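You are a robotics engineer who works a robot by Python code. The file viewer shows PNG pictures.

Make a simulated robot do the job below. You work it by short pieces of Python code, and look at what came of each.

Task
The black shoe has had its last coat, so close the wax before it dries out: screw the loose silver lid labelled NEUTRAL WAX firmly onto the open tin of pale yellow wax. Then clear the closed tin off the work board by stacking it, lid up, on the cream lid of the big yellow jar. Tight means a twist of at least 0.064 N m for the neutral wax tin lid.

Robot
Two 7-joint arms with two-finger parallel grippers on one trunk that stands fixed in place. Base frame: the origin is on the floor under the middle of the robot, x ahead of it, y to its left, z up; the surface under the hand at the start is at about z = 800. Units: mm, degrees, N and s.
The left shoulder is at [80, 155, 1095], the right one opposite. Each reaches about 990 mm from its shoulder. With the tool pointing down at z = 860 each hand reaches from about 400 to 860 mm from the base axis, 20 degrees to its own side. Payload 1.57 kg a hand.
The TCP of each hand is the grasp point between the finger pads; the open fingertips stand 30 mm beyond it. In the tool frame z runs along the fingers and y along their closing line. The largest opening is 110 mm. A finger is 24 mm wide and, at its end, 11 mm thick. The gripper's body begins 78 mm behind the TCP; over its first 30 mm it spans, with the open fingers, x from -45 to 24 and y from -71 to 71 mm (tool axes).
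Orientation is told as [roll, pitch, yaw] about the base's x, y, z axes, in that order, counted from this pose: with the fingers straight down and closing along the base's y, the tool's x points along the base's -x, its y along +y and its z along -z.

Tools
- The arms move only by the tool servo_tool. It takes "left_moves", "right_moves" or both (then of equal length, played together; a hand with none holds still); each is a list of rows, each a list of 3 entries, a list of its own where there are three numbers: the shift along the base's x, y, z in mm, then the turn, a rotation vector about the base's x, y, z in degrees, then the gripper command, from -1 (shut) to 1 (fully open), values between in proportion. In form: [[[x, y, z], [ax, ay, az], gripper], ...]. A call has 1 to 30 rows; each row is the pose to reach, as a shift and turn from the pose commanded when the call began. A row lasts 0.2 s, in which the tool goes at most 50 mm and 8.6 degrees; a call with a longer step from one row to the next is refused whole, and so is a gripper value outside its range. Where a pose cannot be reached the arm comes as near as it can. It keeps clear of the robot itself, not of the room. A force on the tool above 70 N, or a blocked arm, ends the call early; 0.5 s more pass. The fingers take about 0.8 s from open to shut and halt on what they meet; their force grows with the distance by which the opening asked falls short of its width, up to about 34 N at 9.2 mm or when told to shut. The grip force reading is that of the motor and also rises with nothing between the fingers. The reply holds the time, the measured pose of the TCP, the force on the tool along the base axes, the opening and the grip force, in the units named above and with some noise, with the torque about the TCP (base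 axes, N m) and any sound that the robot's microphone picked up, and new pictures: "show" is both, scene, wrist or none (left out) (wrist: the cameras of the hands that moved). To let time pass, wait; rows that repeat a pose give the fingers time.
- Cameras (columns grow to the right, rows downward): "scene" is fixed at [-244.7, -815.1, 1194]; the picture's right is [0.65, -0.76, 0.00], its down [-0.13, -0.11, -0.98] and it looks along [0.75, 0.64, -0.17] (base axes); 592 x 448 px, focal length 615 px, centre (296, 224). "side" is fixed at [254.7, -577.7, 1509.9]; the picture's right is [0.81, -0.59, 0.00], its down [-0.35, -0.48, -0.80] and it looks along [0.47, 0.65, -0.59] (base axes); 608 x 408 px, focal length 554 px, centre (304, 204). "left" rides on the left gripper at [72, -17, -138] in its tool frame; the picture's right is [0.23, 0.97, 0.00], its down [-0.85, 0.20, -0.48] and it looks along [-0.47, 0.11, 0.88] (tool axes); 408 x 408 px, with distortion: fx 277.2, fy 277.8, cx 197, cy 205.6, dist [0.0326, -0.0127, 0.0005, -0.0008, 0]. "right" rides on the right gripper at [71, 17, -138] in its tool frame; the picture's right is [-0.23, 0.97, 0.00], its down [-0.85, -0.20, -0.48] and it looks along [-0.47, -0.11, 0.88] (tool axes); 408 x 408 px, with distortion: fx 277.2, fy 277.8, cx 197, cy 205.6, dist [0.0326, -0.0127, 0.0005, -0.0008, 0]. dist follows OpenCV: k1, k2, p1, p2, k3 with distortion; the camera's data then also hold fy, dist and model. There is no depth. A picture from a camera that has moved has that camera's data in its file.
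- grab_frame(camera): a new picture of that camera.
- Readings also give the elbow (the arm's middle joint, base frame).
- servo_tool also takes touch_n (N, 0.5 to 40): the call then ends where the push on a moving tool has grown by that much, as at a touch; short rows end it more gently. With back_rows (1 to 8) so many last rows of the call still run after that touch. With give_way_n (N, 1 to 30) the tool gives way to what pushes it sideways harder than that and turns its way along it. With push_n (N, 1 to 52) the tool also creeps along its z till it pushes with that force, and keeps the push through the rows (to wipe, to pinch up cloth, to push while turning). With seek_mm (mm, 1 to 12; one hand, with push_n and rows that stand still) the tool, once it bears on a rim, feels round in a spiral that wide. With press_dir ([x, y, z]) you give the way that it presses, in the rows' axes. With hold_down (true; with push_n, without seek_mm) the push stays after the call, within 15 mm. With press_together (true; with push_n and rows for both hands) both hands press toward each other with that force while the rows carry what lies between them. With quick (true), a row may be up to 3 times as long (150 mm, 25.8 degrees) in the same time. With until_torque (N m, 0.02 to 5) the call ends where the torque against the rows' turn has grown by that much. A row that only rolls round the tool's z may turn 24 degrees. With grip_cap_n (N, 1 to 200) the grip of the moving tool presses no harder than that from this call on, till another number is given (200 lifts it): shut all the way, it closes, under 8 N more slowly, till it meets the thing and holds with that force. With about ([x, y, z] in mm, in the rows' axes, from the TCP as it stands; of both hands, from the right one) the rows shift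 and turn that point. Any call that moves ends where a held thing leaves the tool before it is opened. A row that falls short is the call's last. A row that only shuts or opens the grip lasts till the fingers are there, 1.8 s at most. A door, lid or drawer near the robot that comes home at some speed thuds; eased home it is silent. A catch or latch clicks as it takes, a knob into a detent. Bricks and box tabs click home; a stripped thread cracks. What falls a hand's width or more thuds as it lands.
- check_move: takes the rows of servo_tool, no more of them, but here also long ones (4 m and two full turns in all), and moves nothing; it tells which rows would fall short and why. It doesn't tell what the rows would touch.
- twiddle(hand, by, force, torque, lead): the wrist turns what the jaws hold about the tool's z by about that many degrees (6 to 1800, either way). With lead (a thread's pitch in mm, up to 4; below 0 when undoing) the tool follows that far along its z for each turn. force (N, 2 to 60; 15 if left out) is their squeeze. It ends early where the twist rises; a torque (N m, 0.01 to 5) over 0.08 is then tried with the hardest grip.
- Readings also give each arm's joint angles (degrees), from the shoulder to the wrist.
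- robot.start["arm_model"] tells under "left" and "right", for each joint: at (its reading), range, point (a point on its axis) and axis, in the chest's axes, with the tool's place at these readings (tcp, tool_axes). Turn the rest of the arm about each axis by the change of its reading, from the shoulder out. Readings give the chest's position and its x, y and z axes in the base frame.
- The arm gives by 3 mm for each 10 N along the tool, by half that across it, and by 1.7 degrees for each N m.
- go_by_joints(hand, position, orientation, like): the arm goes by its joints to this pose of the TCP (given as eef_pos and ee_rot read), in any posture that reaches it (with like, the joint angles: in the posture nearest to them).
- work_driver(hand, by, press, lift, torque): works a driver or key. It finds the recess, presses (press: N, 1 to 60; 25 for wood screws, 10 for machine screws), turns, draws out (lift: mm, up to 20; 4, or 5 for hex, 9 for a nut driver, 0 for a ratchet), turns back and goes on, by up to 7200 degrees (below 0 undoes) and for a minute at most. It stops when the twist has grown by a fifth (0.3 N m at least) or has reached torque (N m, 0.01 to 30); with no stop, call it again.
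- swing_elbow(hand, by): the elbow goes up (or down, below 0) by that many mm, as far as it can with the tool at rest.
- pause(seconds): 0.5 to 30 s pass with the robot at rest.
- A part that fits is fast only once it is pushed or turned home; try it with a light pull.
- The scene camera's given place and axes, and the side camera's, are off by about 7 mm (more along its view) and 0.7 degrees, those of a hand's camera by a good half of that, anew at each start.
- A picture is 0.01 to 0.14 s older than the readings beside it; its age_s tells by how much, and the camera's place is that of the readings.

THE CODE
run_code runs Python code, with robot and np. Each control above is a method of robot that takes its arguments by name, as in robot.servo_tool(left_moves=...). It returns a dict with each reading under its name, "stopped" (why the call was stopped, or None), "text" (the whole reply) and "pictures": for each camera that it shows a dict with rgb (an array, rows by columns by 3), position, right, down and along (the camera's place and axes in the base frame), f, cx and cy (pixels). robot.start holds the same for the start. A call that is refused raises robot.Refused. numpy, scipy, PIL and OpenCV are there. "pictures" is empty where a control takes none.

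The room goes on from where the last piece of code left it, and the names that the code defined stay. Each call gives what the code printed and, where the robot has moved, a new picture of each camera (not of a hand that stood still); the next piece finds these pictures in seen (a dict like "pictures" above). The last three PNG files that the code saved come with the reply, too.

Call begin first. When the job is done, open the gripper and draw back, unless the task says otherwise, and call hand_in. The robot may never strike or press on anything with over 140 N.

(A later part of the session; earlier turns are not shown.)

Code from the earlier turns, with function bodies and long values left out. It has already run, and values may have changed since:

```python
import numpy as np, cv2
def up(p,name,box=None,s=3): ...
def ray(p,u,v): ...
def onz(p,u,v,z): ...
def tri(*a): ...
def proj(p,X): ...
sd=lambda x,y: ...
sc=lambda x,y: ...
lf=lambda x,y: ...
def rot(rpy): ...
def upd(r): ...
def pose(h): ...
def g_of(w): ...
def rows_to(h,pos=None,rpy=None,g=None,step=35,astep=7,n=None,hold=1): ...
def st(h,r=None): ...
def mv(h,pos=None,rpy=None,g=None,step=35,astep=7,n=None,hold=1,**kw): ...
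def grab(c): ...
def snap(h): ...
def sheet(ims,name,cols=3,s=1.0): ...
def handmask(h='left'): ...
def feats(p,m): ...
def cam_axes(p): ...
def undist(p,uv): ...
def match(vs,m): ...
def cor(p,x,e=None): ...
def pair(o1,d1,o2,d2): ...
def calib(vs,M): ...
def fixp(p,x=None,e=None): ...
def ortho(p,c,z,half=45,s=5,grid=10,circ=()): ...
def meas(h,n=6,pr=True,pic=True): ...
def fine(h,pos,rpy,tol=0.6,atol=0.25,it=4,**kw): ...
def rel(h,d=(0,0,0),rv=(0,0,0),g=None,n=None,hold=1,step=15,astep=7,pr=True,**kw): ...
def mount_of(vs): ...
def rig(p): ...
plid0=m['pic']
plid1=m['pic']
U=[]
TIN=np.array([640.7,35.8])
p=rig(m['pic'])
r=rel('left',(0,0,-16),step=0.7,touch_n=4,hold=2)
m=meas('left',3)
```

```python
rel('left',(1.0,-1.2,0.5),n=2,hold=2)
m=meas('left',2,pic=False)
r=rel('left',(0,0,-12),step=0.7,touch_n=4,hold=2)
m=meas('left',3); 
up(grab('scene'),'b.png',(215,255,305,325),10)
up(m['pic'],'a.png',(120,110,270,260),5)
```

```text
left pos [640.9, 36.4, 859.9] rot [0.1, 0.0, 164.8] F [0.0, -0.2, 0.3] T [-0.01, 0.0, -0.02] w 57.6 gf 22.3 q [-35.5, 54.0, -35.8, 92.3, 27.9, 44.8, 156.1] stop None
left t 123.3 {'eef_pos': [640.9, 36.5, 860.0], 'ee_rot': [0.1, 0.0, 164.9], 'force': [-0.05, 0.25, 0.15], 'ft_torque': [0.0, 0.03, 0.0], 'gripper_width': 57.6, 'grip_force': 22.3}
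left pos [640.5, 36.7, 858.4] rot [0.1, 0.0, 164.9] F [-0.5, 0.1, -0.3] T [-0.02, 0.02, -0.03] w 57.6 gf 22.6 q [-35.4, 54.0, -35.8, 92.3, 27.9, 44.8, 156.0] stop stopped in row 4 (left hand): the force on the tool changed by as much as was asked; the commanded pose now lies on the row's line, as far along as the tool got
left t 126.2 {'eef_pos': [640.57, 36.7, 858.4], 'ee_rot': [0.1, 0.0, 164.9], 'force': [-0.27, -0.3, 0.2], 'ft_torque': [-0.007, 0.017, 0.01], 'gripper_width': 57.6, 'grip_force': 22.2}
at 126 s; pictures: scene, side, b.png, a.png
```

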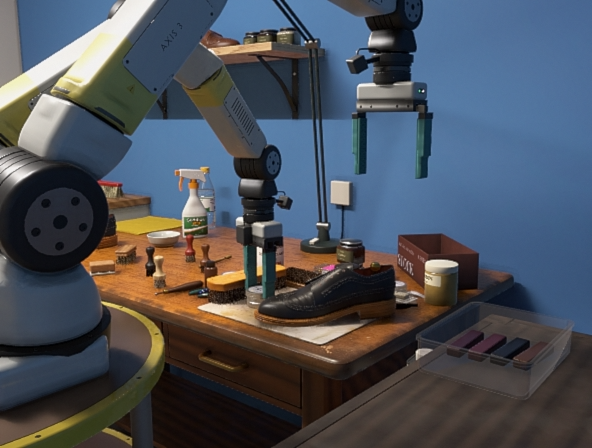

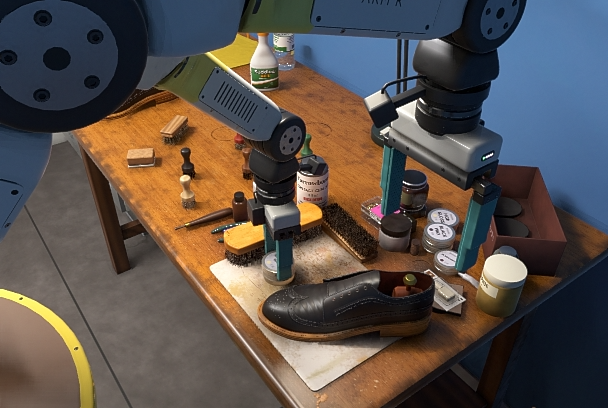

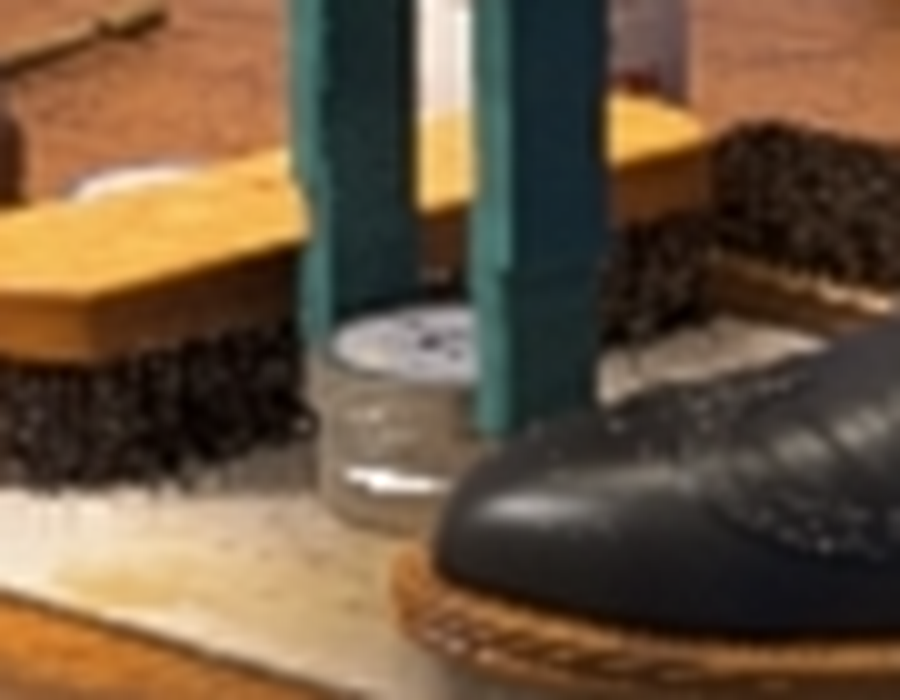

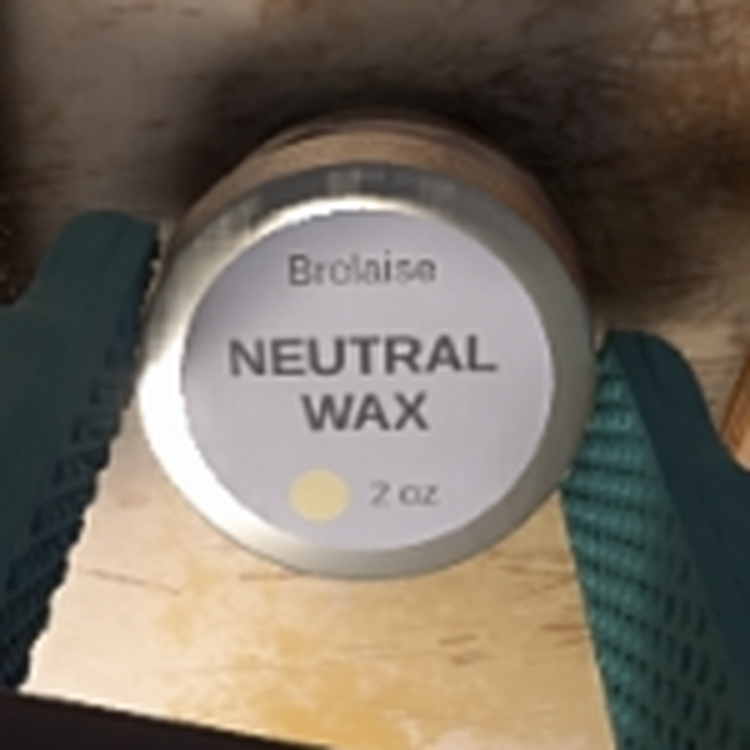

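```python
rows=[[[0,0,0],[0,0,0],-1]]*5
r=upd(robot.servo_tool(left_moves=rows,push_n=9,seek_mm=3)); print(r['text'])
m=meas('left',3); 
up(grab('scene'),'b.png',(215,255,305,325),10)
up(m['pic'],'a.png',(120,110,270,260),5)
```

```text
t: 142.9
left_eef_pos: [641.4, 40.4, 858.4]
left_ee_rot: [0.3, 0.1, 165.5]
left_force: [-2.1, 1.3, 9.5]
left_mean force: [-0.21, 0.02, 7.94]
left_ft_torque: [-0.14, 0.1, 0.01]
left_gripper_width: 57.6
left_grip_force: 21.9
left_joint angles: [-35.2, 54.1, -36.2, 92.5, 28.8, 44.9, 155.5]
left_elbow: [367.0, 14.5, 1328.1]
right_eef_pos: [658.7, -258.5, 1119.5]
right_ee_rot: [0.1, 0.1, -0.1]
right_force: [-0.6, 0.3, -0.1]
right_mean force: [-0.03, 0.07, 0.01]
right_ft_torque: [-0.01, 0.0, 0.02]
right_gripper_width: 110.0
right_grip_force: 0.1
right_joint angles: [5.4, 30.2, -0.7, 72.1, -8.9, 76.8, -4.0]
right_elbow: [309.1, -226.8, 1407.6]
left joints allow a turn about the tool's z of: [360.0, -40.0]
the left tool went since the first touch: [-0.6, 3.3, -0.2]
chest position: [82.2, -0.5, 1094.4]
chest axes: [[1.0, 0.0001, -0.0033], [-0.0001, 1.0, 0.0007], [0.0033, -0.0007, 1.0]]
left t 144.5 {'eef_pos': [641.7, 40.23, 858.4], 'ee_rot': [0.23, 0.17, 165.4], 'force': [-1.2, 0.73, 9.2], 'ft_torque': [-0.153, 0.047, -0.003], 'gripper_width': 57.6, 'grip_force': 21.87}
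at 144 s; pictures: scene, left, side, b.png, a.png
```

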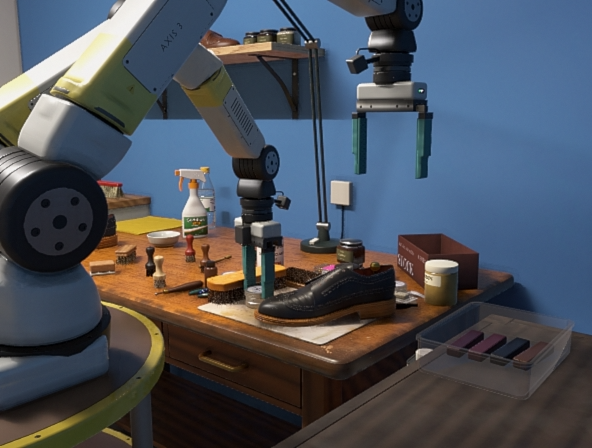

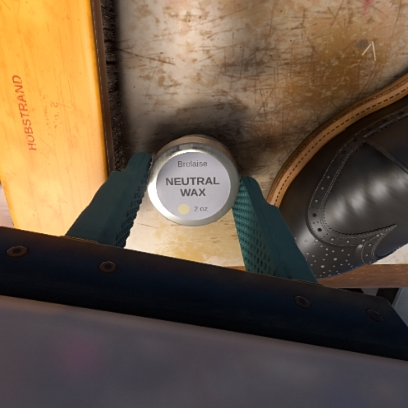

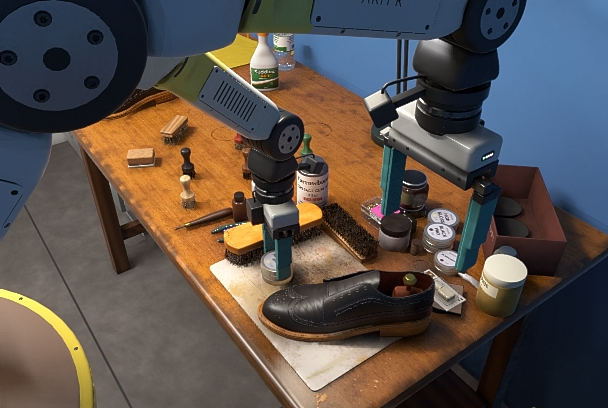

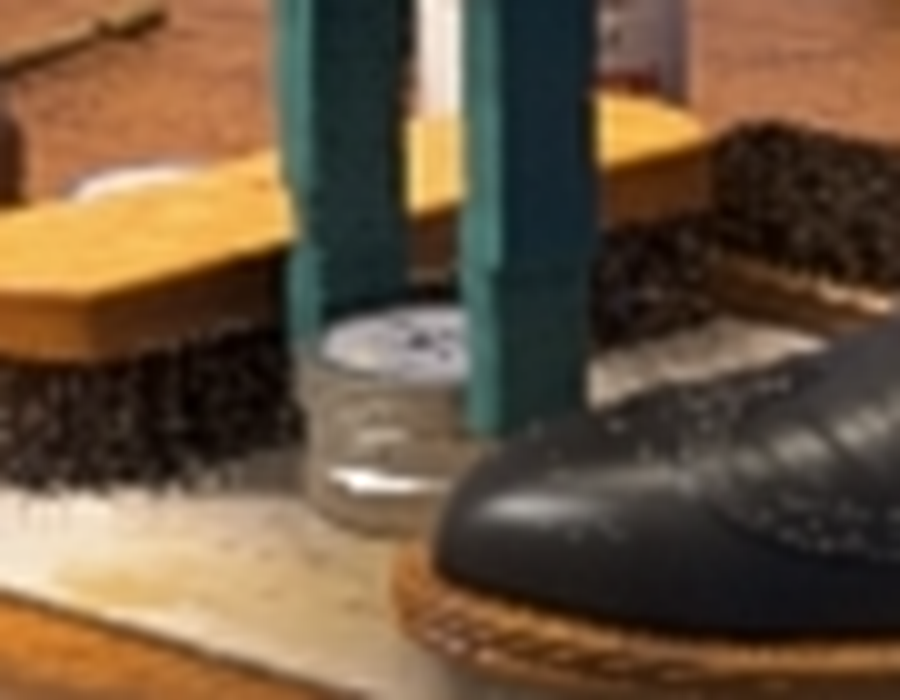

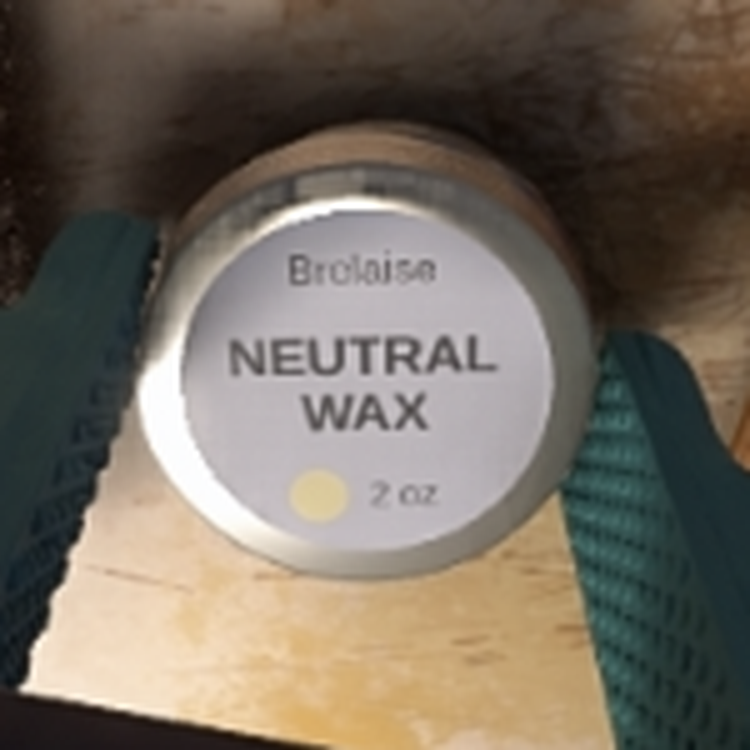

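```python
rel('left',(0,0,8),step=1.5,hold=2)
m=meas('left',2)
up(grab('scene'),'b.png',(215,255,305,325),10)
rel('left',(0,0,22),step=5,hold=2)
def avg(c,n=8): 
    ps=[grab(c) for i in range(n)]; p=dict(ps[0]); p['rgb']=np.mean([q['rgb'] for q in ps],0).astype(np.uint8); return p
m=meas('left',2); U=[m['pic']]
up(avg('scene'),'c.png',(215,255,305,325),10)
for pos in [[590,50,890],[590,50,950],[645,38,985]]:
    mv('left',pos,[0,0,165],step=15,hold=3); U.append(meas('left',3)['pic'])
sheet([ortho(rig(u),TIN,826,45,5,circ=[(*TIN,27.3)]) for u in U],'a.png',2,1.3)
```

```text
left pos [640.7, 40.7, 863.1] rot [-0.1, 0.4, 164.9] F [0.1, 0.5, -0.4] T [0.02, 0.01, 0.0] w 57.6 gf 22.2 q [-35.9, 53.5, -36.6, 93.0, 28.4, 44.7, 155.4] stop None
left t 147.1 {'eef_pos': [640.7, 40.8, 862.9], 'ee_rot': [-0.1, 0.4, 164.9], 'force': [0.85, -0.6, -0.75], 'ft_torque': [0.0, 0.01, -0.015], 'gripper_width': 57.6, 'grip_force': 22.5}
left pos [641.8, 40.5, 884.4] rot [-0.1, 0.4, 164.9] F [1.0, -0.1, -0.8] T [0.0, -0.02, -0.04] w 57.6 gf 22.1 q [-36.9, 51.8, -37.8, 92.5, 27.4, 47.0, 156.1] stop None
left t 149.6 {'eef_pos': [641.8, 40.5, 884.3], 'ee_rot': [-0.1, 0.4, 164.9], 'force': [-0.35, 0.3, 0.25], 'ft_torque': [0.005, -0.025, -0.01], 'gripper_width': 57.6, 'grip_force': 21.75}
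left pos [590.9, 51.1, 890.5] rot [-0.2, -0.3, 165.0] F [0.4, -0.4, -0.1] T [-0.02, -0.02, 0.01] w 57.6 gf 21.3 q [-39.9, 46.3, -38.8, 103.6, 27.1, 42.2, 154.4] stop None
left t 152.6 {'eef_pos': [590.9, 51.03, 890.5], 'ee_rot': [-0.2, -0.3, 165.0], 'force': [-0.07, -0.07, -1.0], 'ft_torque': [0.007, 0.007, -0.01], 'gripper_width': 57.6, 'grip_force': 22.2}
left pos [589.5, 48.4, 949.9] rot [0.1, 0.2, 165.0] F [-0.1, -0.2, -1.1] T [0.01, 0.03, 0.02] w 57.6 gf 21.7 q [-43.8, 41.0, -42.8, 102.6, 23.8, 48.5, 157.2] stop None
left t 155.7 {'eef_pos': [589.4, 48.4, 949.73], 'ee_rot': [0.1, 0.1, 165.0], 'force': [0.27, -0.23, 0.27], 'ft_torque': [-0.003, -0.0, 0.013], 'gripper_width': 57.6, 'grip_force': 22.17}
left pos [643.4, 38.9, 985.5] rot [0.1, 0.1, 165.0] F [-0.2, 0.2, -1.1] T [0.0, 0.01, 0.02] w 57.6 gf 21.9 q [-40.7, 44.7, -42.9, 88.1, 23.2, 59.0, 159.3] stop None
left t 158.9 {'eef_pos': [643.4, 38.9, 985.5], 'ee_rot': [0.1, 0.1, 165.0], 'force': [-0.13, 0.43, -0.27], 'ft_torque': [-0.013, 0.003, -0.003], 'gripper_width': 57.6, 'grip_force': 22.43}
at 159 s; pictures: scene, left, side, b.png, c.png, a.png
```

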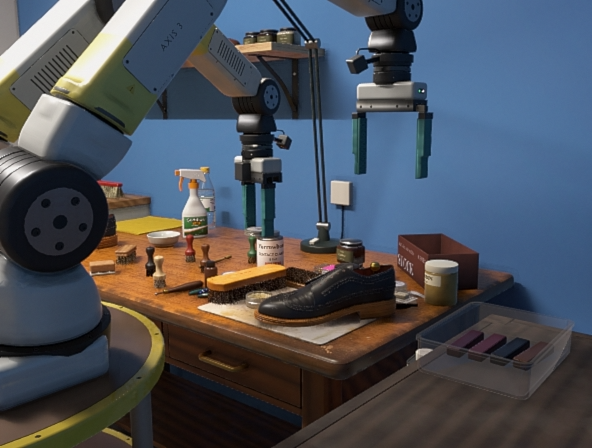

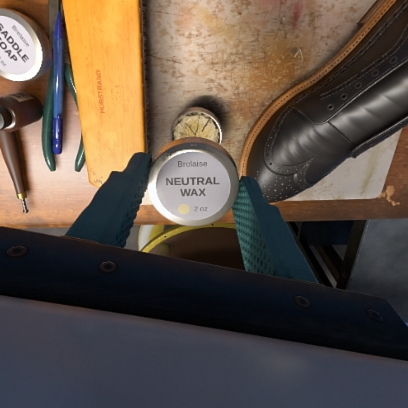

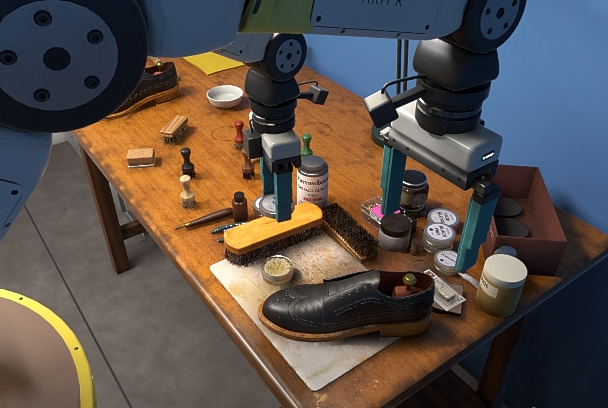

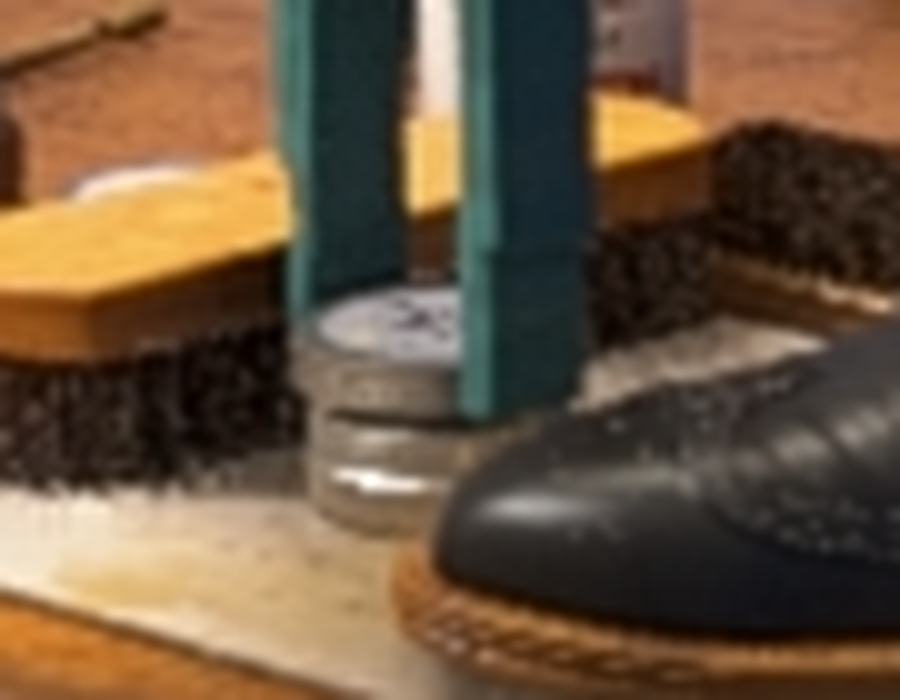

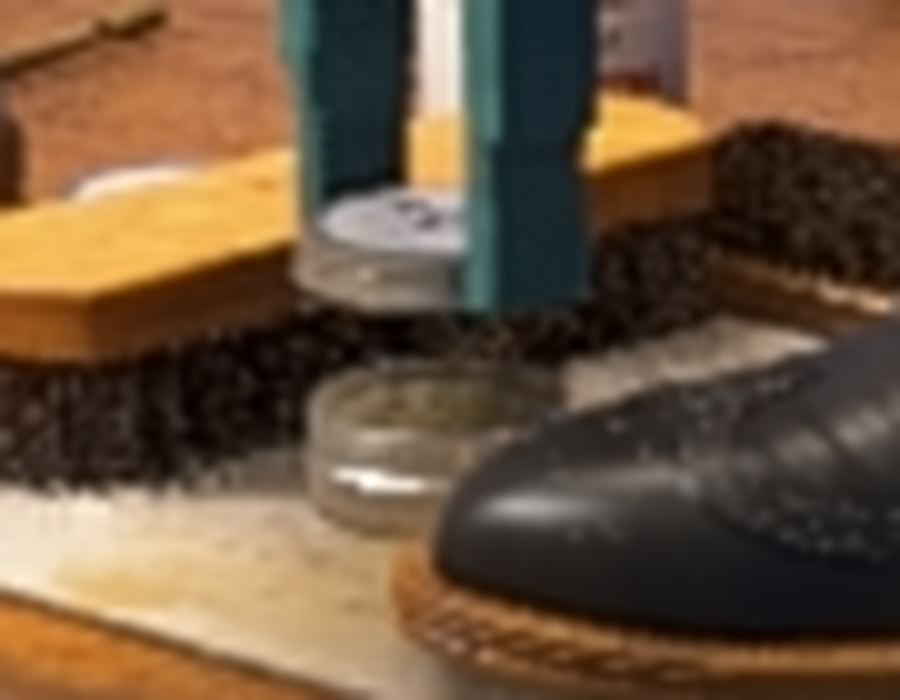

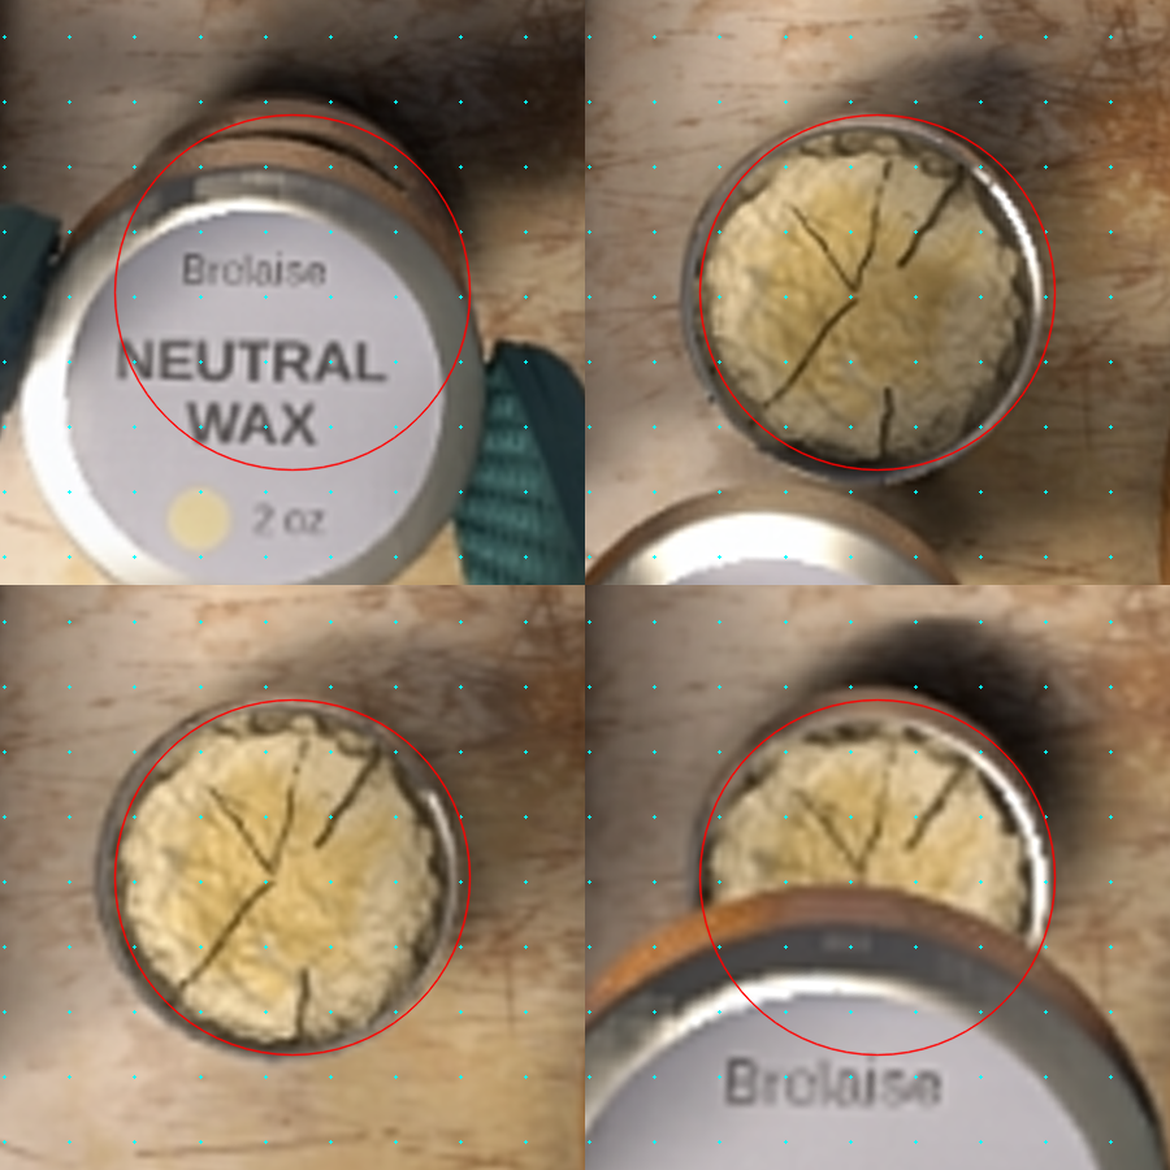

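```python
TIN=np.array([640.0,37.9])
mv('left',[640.0,37.9,880],[0,0,165],step=15,hold=3)
def creep(h,xy,dz,k=0.5,**kw):
    p_,r_=pose(h); d=np.array(xy)-p_[:2]
    return rel(h,(k*d[0],k*d[1],dz),n=3,hold=2,**kw)
for i in range(5): creep('left',TIN,-3.3,touch_n=3)
m=meas('left',2,pic=False)
```

```text
left pos [640.3, 38.1, 880.2] rot [0.1, 0.1, 165.0] F [0.2, -0.3, -0.3] T [-0.04, 0.0, -0.01] w 57.6 gf 22.1 q [-36.9, 52.3, -38.1, 92.5, 28.4, 47.2, 155.4] stop None
left pos [642.6, 36.5, 876.9] rot [0.1, 0.1, 165.0] F [0.3, 1.1, 0.2] T [0.01, -0.01, -0.02] w 57.6 gf 22.2 q [-36.8, 52.8, -37.9, 92.2, 28.6, 46.9, 155.5] stop None
left pos [640.6, 38.3, 875.4] rot [0.1, 0.1, 165.0] F [-0.3, 0.4, -0.2] T [0.04, 0.02, 0.01] w 57.6 gf 22.5 q [-36.8, 52.7, -37.7, 92.9, 28.7, 46.3, 155.2] stop None
left pos [638.8, 38.3, 870.7] rot [0.1, 0.1, 165.0] F [-0.6, -1.6, -0.4] T [-0.03, -0.01, 0.01] w 57.6 gf 22.8 q [-36.7, 53.0, -37.5, 93.2, 28.9, 45.9, 155.0] stop None
left pos [640.0, 36.8, 868.3] rot [0.1, 0.1, 165.0] F [-0.2, -0.5, -0.2] T [0.0, 0.02, -0.02] w 57.6 gf 22.1 q [-36.4, 53.5, -37.4, 92.7, 29.1, 45.8, 155.0] stop None
left pos [640.1, 39.0, 864.1] rot [0.1, 0.1, 165.0] F [0.6, -1.0, 0.9] T [0.01, -0.02, 0.02] w 57.6 gf 21.8 q [-36.2, 53.7, -37.2, 92.8, 29.2, 45.4, 154.8] stop None
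left t 168.2 {'eef_pos': [640.05, 38.9, 864.1], 'ee_rot': [0.1, 0.1, 165.0], 'force': [0.35, 0.2, -0.5], 'ft_torque': [0.015, 0.01, 0.02], 'gripper_width': 57.6, 'grip_force': 22.15}
at 168 s; pictures: scene, left, side
```

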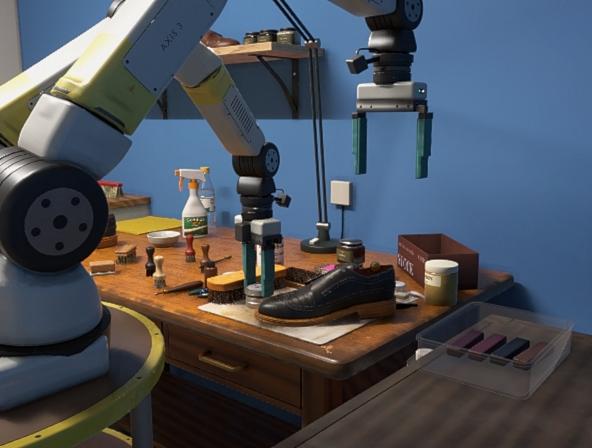

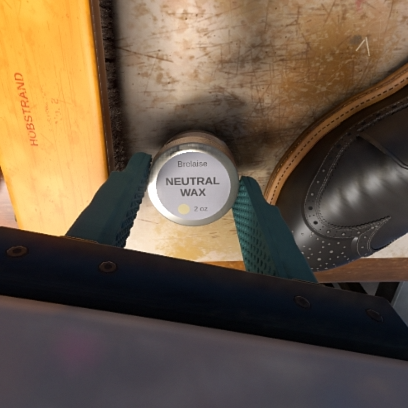

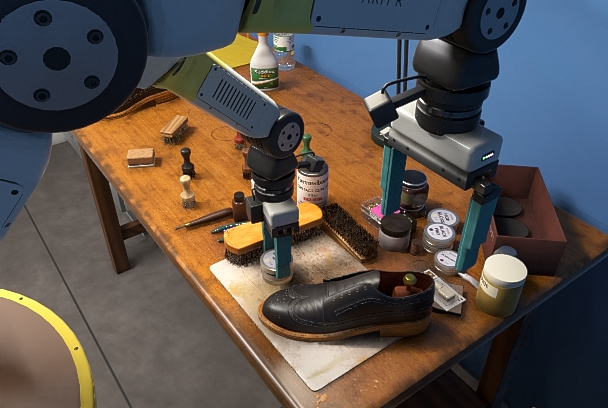

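```python
for i in range(14):
    p_,_=pose('left'); d=TIN-p_[:2]
    dz=-1.2 if (p_[2]>860.5 or np.linalg.norm(d)<0.5 or p_[2]<857) else 0
    r=rel('left',(0.5*d[0],0.5*d[1],dz),n=1,hold=2,pr=False)
    print(dz,r['left_eef_pos'],r.get('left_mean force'),r['left_ft_torque'])
    if r['left_mean force'][2]>3: break
m=meas('left',4)
```

```text
-1.2 [639.6, 38.1, 862.0] [0.17, -0.05, 0.19] [-0.03, -0.01, -0.02]
-1.2 [639.2, 37.0, 860.5] [-0.15, 0.06, -0.23] [0.0, -0.02, -0.02]
0 [639.9, 37.8, 861.6] [0.42, 0.02, 0.32] [-0.01, 0.02, 0.0]
-1.2 [640.6, 37.7, 859.9] [-0.34, -0.52, 0.05] [-0.02, 0.0, 0.0]
0 [640.6, 37.6, 860.0] [0.29, 0.32, 0.3] [0.0, -0.01, 0.0]
0 [639.2, 39.0, 861.4] [0.1, 0.56, -0.15] [-0.02, 0.01, 0.04]
-1.2 [640.6, 36.9, 858.5] [0.4, 0.03, 0.21] [0.02, 0.01, 0.01]
0 [638.7, 38.8, 858.8] [-0.24, -0.04, 0.23] [0.01, -0.01, 0.01]
0 [640.0, 37.2, 858.7] [-0.01, -0.22, -0.16] [-0.02, 0.04, 0.0]
0 [639.9, 37.2, 858.8] [0.12, 0.05, -0.11] [0.02, 0.01, -0.01]
0 [641.2, 38.6, 859.6] [-0.06, -0.05, -0.13] [-0.01, 0.01, 0.01]
0 [639.0, 37.0, 858.6] [0.19, 0.21, 0.35] [0.02, -0.02, -0.03]
0 [640.5, 38.8, 857.9] [0.21, -0.12, -0.04] [0.03, -0.01, 0.0]
0 [639.7, 38.0, 858.8] [-0.01, -0.36, -0.15] [0.01, -0.01, 0.01]
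left t 180.1 {'eef_pos': [639.8, 38.0, 858.8], 'ee_rot': [0.1, 0.1, 165.0], 'force': [0.62, -0.15, 0.05], 'ft_torque': [0.01, 0.002, -0.002], 'gripper_width': 57.6, 'grip_force': 21.95}
at 180 s; pictures: scene, left, side
```

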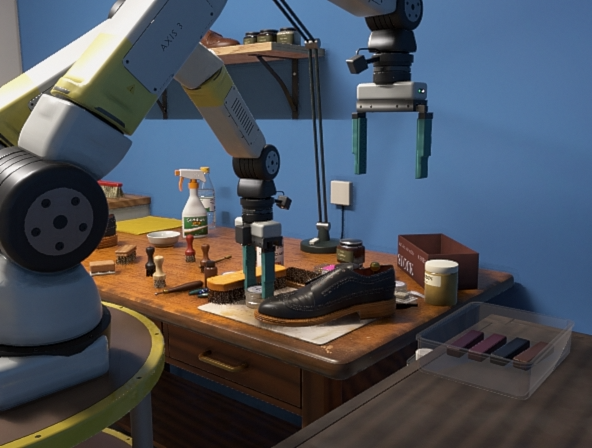

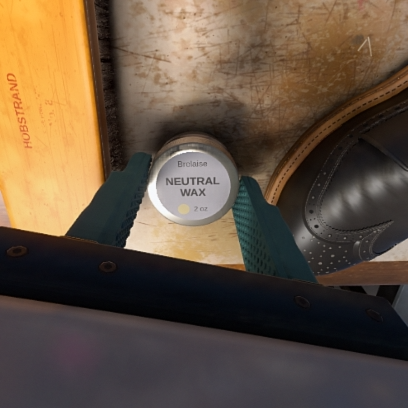

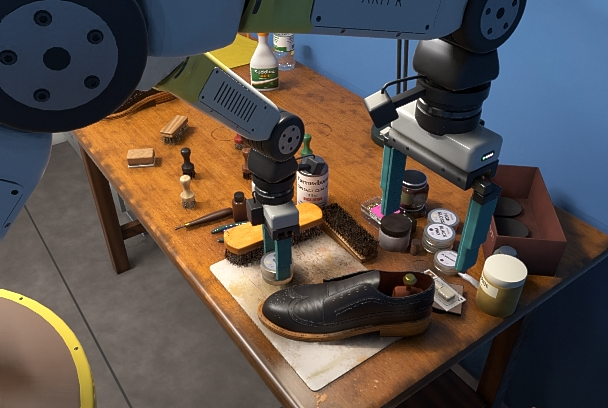

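```python
rows=[[[0,0,0],[0,0,0],-1]]*10
r=upd(robot.servo_tool(left_moves=rows,push_n=5)); st('left',r)
m=meas('left',4)
up(avg('scene'),'c.png',(215,255,305,325),10)
up(m['pic'],'a.png',(120,110,270,260),5)
```

```text
left pos [640.9, 36.5, 852.0] rot [-0.1, 0.0, 165.1] F [1.0, 0.0, 4.0] T [-0.05, -0.01, -0.02] w 57.6 gf 22.7 q [-35.9, 55.1, -36.8, 92.4, 29.7, 44.6, 154.7] stop None
left t 184.4 {'eef_pos': [640.82, 36.5, 852.0], 'ee_rot': [-0.1, 0.0, 165.1], 'force': [0.48, -0.07, 4.05], 'ft_torque': [-0.058, -0.025, 0.0], 'gripper_width': 57.6, 'grip_force': 22.2}
at 184 s; pictures: scene, left, side, c.png, a.png
```

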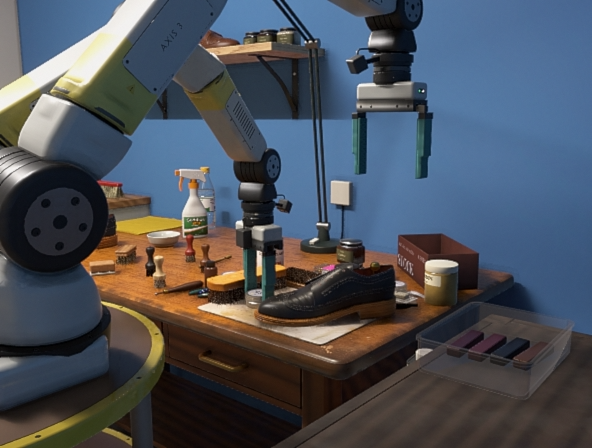

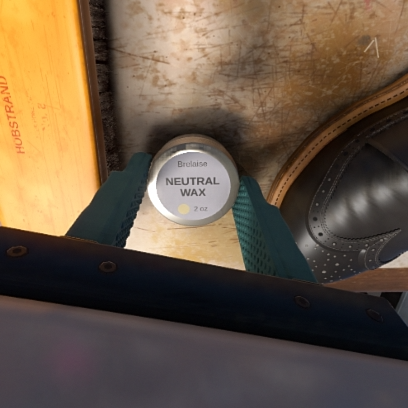

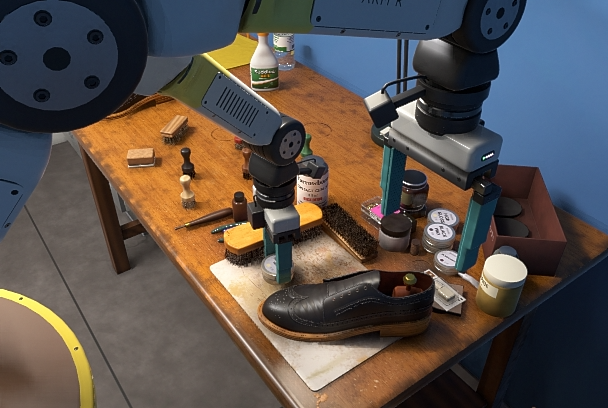

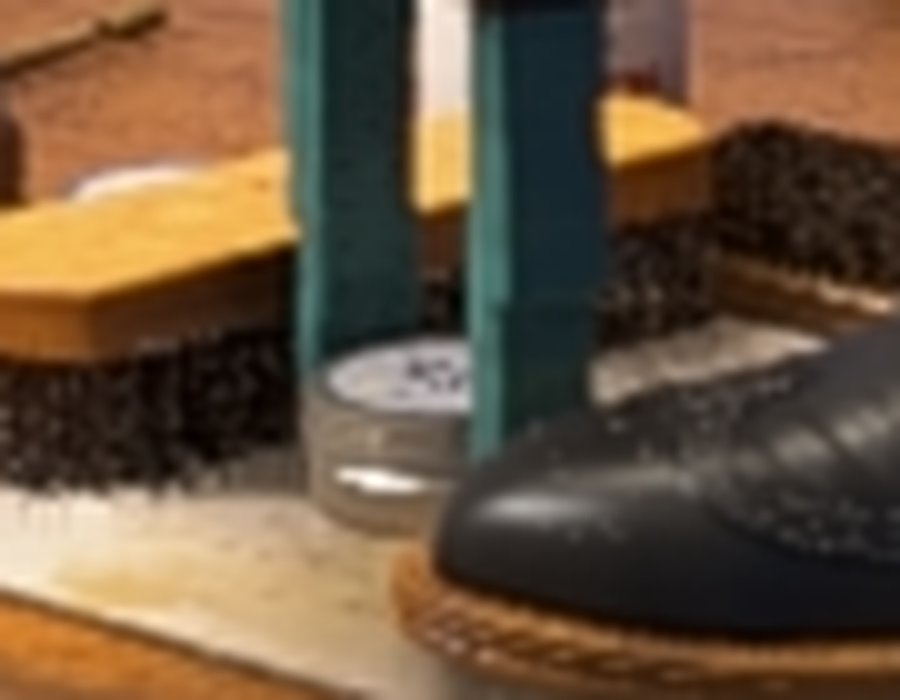

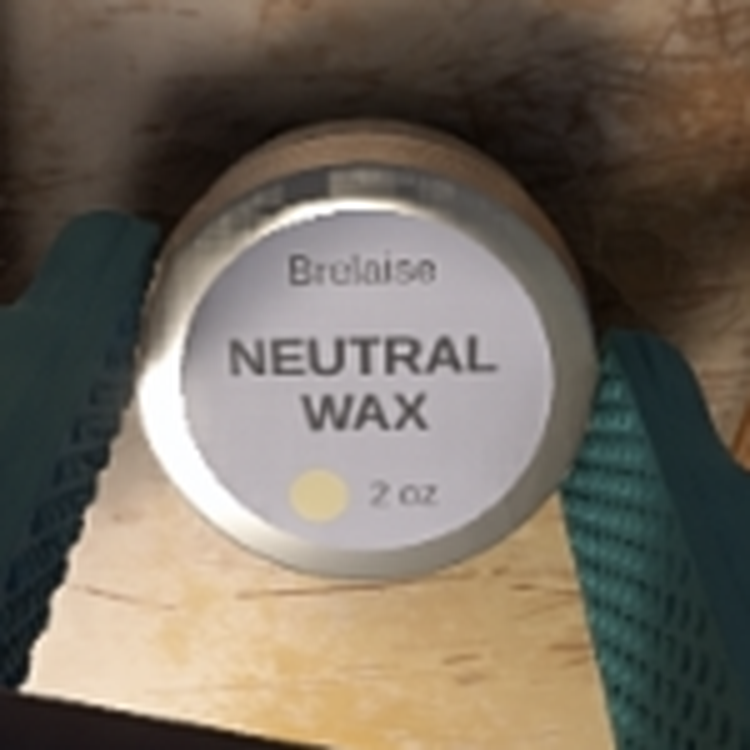

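```python
log=[]
def turn(deg,push=10,ut=0.1,per=5,n=5):
    k=int(np.ceil(abs(deg)/per))
    rows=[[[0,0,0],[0,0,-deg*i/k],-1] for i in range(1,k+1)]
    kw={} if ut is None else dict(until_torque=ut)
    r=upd(robot.servo_tool(left_moves=rows+[rows[-1]],push_n=push,**kw)); st('left',r)
    m=meas('left',n,pic=False); log.append(m); return r
for i in range(3):
    r=turn(40)
    if r['stopped']: break
print(r['text'])
```

```text
left pos [640.6, 36.5, 851.6] rot [-0.1, 0.1, 125.3] F [0.1, 1.1, 10.6] T [-0.03, 0.04, 0.01] w 57.6 gf 22.5 q [-30.3, 52.2, -27.7, 92.5, 19.0, 42.0, 122.9] stop None
left t 188.9 {'eef_pos': [640.58, 36.5, 851.6], 'ee_rot': [-0.1, 0.1, 125.3], 'force': [0.32, -0.42, 9.2], 'ft_torque': [-0.014, 0.022, -0.002], 'gripper_width': 57.6, 'grip_force': 22.24}
left pos [640.0, 37.4, 851.1] rot [0.1, 0.0, 85.4] F [-1.8, -0.4, 9.8] T [-0.01, 0.04, 0.03] w 57.6 gf 22.6 q [-24.1, 50.3, -18.3, 92.3, 7.8, 40.9, 91.3] stop None
left t 193.4 {'eef_pos': [640.08, 37.38, 851.04], 'ee_rot': [0.04, -0.0, 85.3], 'force': [-0.64, -0.4, 9.06], 'ft_torque': [-0.01, 0.026, 0.024], 'gripper_width': 57.6, 'grip_force': 22.18}
left pos [639.9, 37.3, 850.7] rot [-0.2, 0.0, 45.1] F [0.1, 0.7, 10.5] T [0.04, 0.05, 0.0] w 57.6 gf 21.8 q [-17.8, 49.1, -8.8, 92.5, -3.6, 40.4, 59.9] stop None
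left t 198.0 {'eef_pos': [639.9, 37.3, 850.7], 'ee_rot': [-0.1, 0.0, 45.1], 'force': [0.08, 0.08, 11.12], 'ft_torque': [0.026, 0.03, 0.004], 'gripper_width': 57.6, 'grip_force': 22.18}
t: 195.4
left_eef_pos: [639.9, 37.3, 850.7]
left_ee_rot: [-0.2, 0.0, 45.1]
left_force: [0.1, 0.7, 10.5]
left_ft_torque: [0.04, 0.05, 0.0]
left_gripper_width: 57.6
left_grip_force: 21.8
left_joint angles: [-17.8, 49.1, -8.8, 92.5, -3.6, 40.4, 59.9]
left_elbow: [389.2, 100.5, 1333.9]
right_eef_pos: [658.6, -258.6, 1119.6]
right_ee_rot: [0.1, 0.1, -0.1]
right_force: [0.1, 0.5, -0.2]
right_ft_torque: [-0.02, -0.01, -0.01]
right_gripper_width: 110.0
right_grip_force: 0.0
right_joint angles: [5.4, 30.1, -0.7, 72.2, -8.9, 76.8, -4.0]
right_elbow: [308.4, -228.4, 1404.4]
left joints allow a turn about the tool's z of: [270.0, -160.0]
chest position: [83.4, -0.2, 1094.6]
chest axes: [[1.0, 0.0, -0.0033], [0.0, 1.0, 0.0006], [0.0033, -0.0006, 1.0]]
at 198 s; pictures: scene, left, side
```

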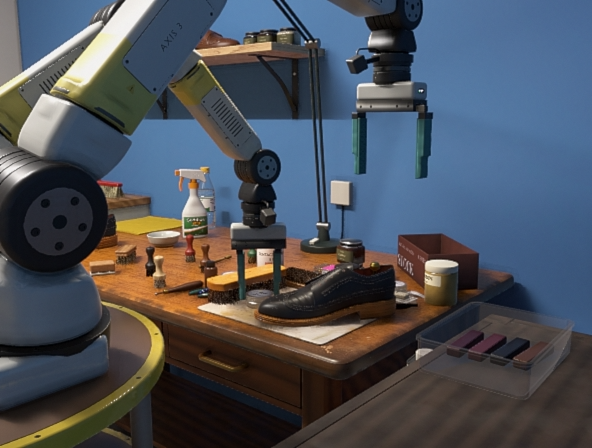

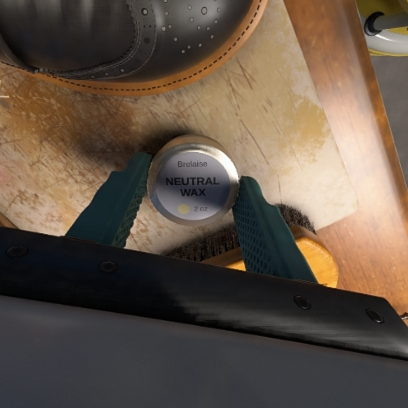

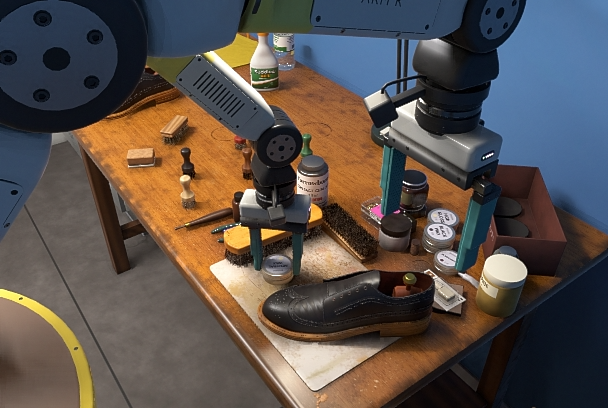

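```python
for i in range(5):
    r=turn(30,push=12,ut=0.1,per=3)
    if r['stopped'] or log[-1]['ft_torque'][2]>0.05: break
print(r['text'])
```

```text
left pos [640.7, 37.2, 849.9] rot [-0.1, -0.1, 15.4] F [-0.3, 0.9, 12.0] T [0.08, 0.02, 0.0] w 57.6 gf 23.0 q [-12.9, 48.8, -1.7, 92.4, -11.8, 40.9, 36.2] stop None
left t 202.9 {'eef_pos': [640.7, 37.12, 849.9], 'ee_rot': [-0.1, -0.1, 15.3], 'force': [-0.46, 0.62, 11.24], 'ft_torque': [0.052, 0.014, 0.01], 'gripper_width': 57.7, 'grip_force': 22.42}
left pos [640.9, 36.6, 851.8] rot [-0.1, -0.3, -7.2] F [0.9, 0.1, 0.8] T [0.02, -0.03, -0.01] w 57.5 gf 22.6 q [-9.3, 48.8, 3.6, 92.6, -17.8, 41.5, 18.2] stop stopped in row 8 (left hand): the torque grew by the amount asked; the commanded pose is now the measured one
left t 208.7 {'eef_pos': [640.7, 36.88, 851.8], 'ee_rot': [0.0, -0.2, -7.2], 'force': [0.42, 0.18, -0.48], 'ft_torque': [-0.01, 0.002, 0.002], 'gripper_width': 57.5, 'grip_force': 22.12}
t: 206.1
left_eef_pos: [640.9, 36.6, 851.8]
left_ee_rot: [-0.1, -0.3, -7.2]
left_force: [0.9, 0.1, 0.8]
left_ft_torque: [0.02, -0.03, -0.01]
left_gripper_width: 57.5
left_grip_force: 22.6
left_joint angles: [-9.3, 48.8, 3.6, 92.6, -17.8, 41.5, 18.2]
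left_elbow: [396.7, 139.3, 1332.2]
right_eef_pos: [658.9, -258.5, 1119.5]
right_ee_rot: [0.1, 0.1, -0.1]
right_force: [0.1, 0.2, 0.6]
right_ft_torque: [-0.02, -0.01, 0.0]
right_gripper_width: 110.0
right_grip_force: 0.1
right_joint angles: [5.4, 30.1, -0.8, 72.3, -8.9, 76.8, -4.0]
right_elbow: [306.1, -229.7, 1404.3]
left joints allow a turn about the tool's z of: [220.0, -210.0]
chest position: [84.8, -0.8, 1094.4]
chest axes: [[1.0, 0.0, -0.0039], [0.0, 1.0, 0.0005], [0.0039, -0.0005, 1.0]]
stopped in row 8 (left hand): the torque grew by the amount asked; the commanded pose is now the measured one
at 209 s; pictures: scene, left, side
```

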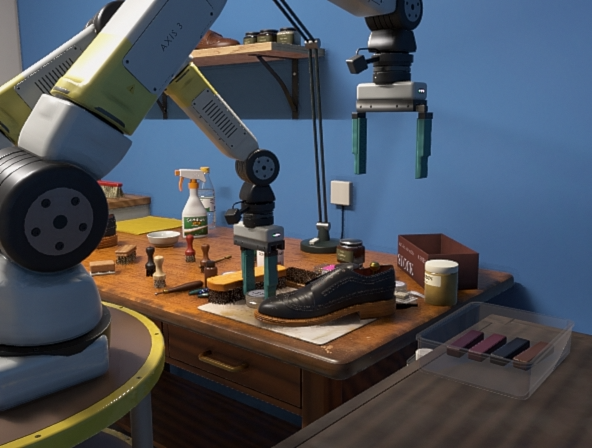

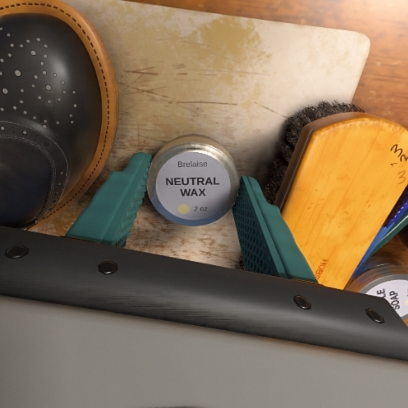

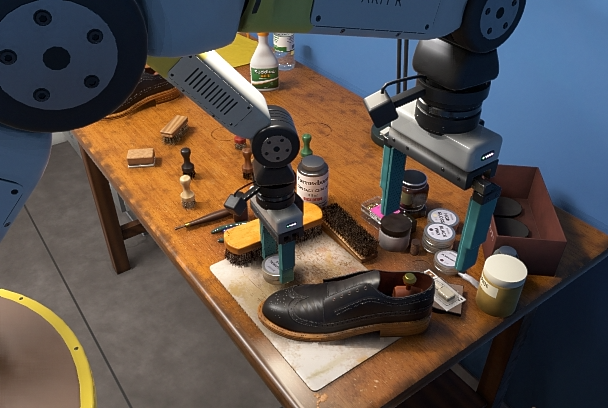

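```python
rows=[[[0,0,0],[0,0,0],-1]]*10
r=upd(robot.servo_tool(left_moves=rows,push_n=15)); st('left',r)
m=meas('left',8,pic=False)
for i in range(5):
    r=turn(1.5,push=15,ut=None,per=0.5,n=8)
    if log[-1]['ft_torque'][2]>0.1: break
```

```text
left pos [641.2, 36.5, 851.5] rot [0.0, -0.3, -7.2] F [-2.9, 2.1, 15.4] T [0.03, 0.05, 0.0] w 57.5 gf 22.7 q [-9.4, 49.0, 3.5, 92.3, -17.8, 41.6, 18.2] stop None
left t 214.9 {'eef_pos': [641.36, 36.5, 851.5], 'ee_rot': [-0.02, -0.4, -7.3], 'force': [-1.14, 0.44, 12.95], 'ft_torque': [0.018, 0.004, 0.0], 'gripper_width': 57.5, 'grip_force': 22.2}
left pos [640.5, 37.2, 851.6] rot [0.0, -0.5, -8.3] F [-2.1, -0.1, 15.9] T [0.04, 0.03, 0.06] w 57.5 gf 21.9 q [-9.2, 48.9, 3.8, 92.6, -18.1, 41.2, 17.3] stop None
left t 220.0 {'eef_pos': [640.64, 37.14, 851.6], 'ee_rot': [0.0, -0.56, -8.4], 'force': [-0.8, 0.14, 15.05], 'ft_torque': [0.009, 0.038, 0.006], 'gripper_width': 57.5, 'grip_force': 22.12}
left pos [640.9, 37.1, 851.6] rot [0.0, -0.6, -9.9] F [-0.1, 1.3, 15.4] T [0.05, 0.05, 0.09] w 57.5 gf 21.8 q [-9.0, 48.9, 4.1, 92.5, -18.6, 41.2, 16.1] stop None
left t 225.0 {'eef_pos': [640.81, 36.89, 851.51], 'ee_rot': [0.0, -0.6, -10.09], 'force': [0.1, 0.44, 14.85], 'ft_torque': [0.006, 0.002, 0.018], 'gripper_width': 57.5, 'grip_force': 22.3}
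left pos [641.0, 36.8, 851.5] rot [0.0, -0.4, -11.2] F [-1.5, -1.2, 15.0] T [0.0, 0.01, 0.13] w 57.5 gf 21.9 q [-8.7, 49.1, 4.5, 92.2, -18.8, 41.6, 14.8] stop None
left t 230.1 {'eef_pos': [642.09, 35.84, 851.0], 'ee_rot': [-0.0, -0.44, -11.47], 'force': [-0.76, -0.09, 15.01], 'ft_torque': [-0.011, 0.019, 0.01], 'gripper_width': 57.5, 'grip_force': 22.17}
left pos [642.0, 36.0, 851.0] rot [-0.3, -0.8, -13.1] F [1.4, -0.8, 13.2] T [0.03, -0.07, 0.08] w 57.5 gf 22.1 q [-8.3, 48.9, 5.0, 92.6, -19.3, 41.2, 13.4] stop None
left t 235.2 {'eef_pos': [641.83, 36.0, 851.0], 'ee_rot': [-0.17, -0.74, -13.2], 'force': [0.91, -0.05, 14.34], 'ft_torque': [0.06, -0.04, 0.001], 'gripper_width': 57.5, 'grip_force': 22.42}
left pos [641.9, 35.9, 851.0] rot [0.0, -0.6, -14.3] F [-0.8, -0.4, 15.1] T [0.03, 0.06, 0.1] w 57.5 gf 21.8 q [-8.2, 49.0, 5.2, 92.4, -19.7, 41.5, 12.4] stop None
left t 240.2 {'eef_pos': [641.99, 35.9, 850.9], 'ee_rot': [-0.0, -0.67, -14.47], 'force': [-0.53, -0.21, 14.59], 'ft_torque': [-0.014, 0.026, 0.004], 'gripper_width': 57.5, 'grip_force': 22.04}
at 240 s; pictures: scene, left, side
```

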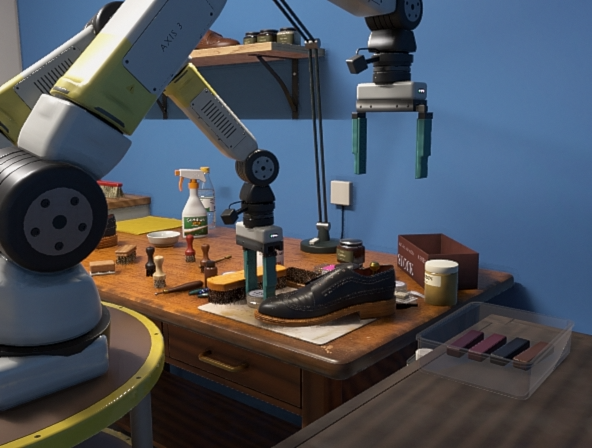

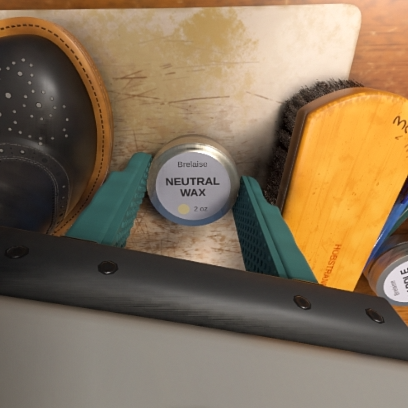

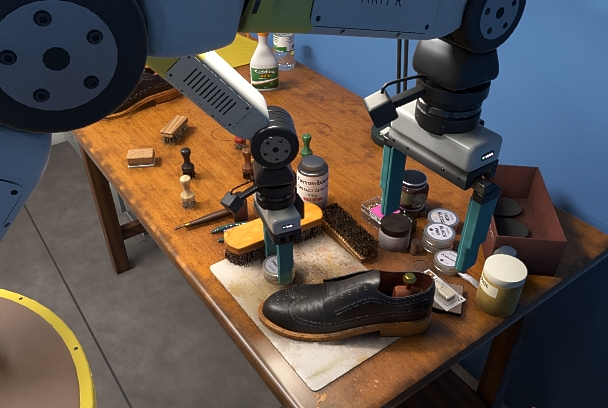

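```python
m=meas('left',3); pn=m['pic']
def tool_ortho(p,zt=20.2,half=35,s=8):
    q=dict(p); q['tcp']=np.array([0,0,0.]); q['rpy']=np.array([0,0,165.]); q=rig(q)
    return ortho(q,(0,0),-zt,half,s,circ=[(0,0,23.5)])
a,b=tool_ortho(plid0),tool_ortho(pn)
sheet([a,b],'a.png',2,1.2)
def reg(a,b):
    ga=cv2.cvtColor(a,cv2.COLOR_RGB2GRAY).astype(np.float32); gb=cv2.cvtColor(b,cv2.COLOR_RGB2GRAY).astype(np.float32)
    hp=lambda g:cv2.GaussianBlur(g,(0,0),2)/cv2.GaussianBlur(g,(0,0),15)
    n=ga.shape[0]; mk=np.zeros((n,n),np.uint8); cv2.circle(mk,(n//2,n//2),int(n*0.29),255,-1)
    w=np.eye(2,3,dtype=np.float32)
    cc,w=cv2.findTransformECC(hp(ga),hp(gb),w,cv2.MOTION_AFFINE,(3,200,1e-6),mk,1)
    c=np.array([n/2,n/2]); return cc,w[:,:2].round(4),((w[:,:2]@c+w[:,2]-c)/8).round(2)
print(reg(a,b))
up(avg('scene'),'c.png',(215,255,305,325),10)
up(avg('side'),'b.png',(240,225,330,300),10)
```

```text
left t 241.8 {'eef_pos': [641.77, 35.8, 850.9], 'ee_rot': [0.0, -0.8, -14.5], 'force': [1.63, -0.17, 14.53], 'ft_torque': [-0.02, -0.01, -0.01], 'gripper_width': 57.5, 'grip_force': 22.27}
(0.9802321909102709, array([[ 1.0024, -0.0045],
       [ 0.0112,  0.9915]], dtype=float32), array([-0.02,  0.17]))
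at 242 s; pictures: scene, side, a.png, c.png, b.png
```

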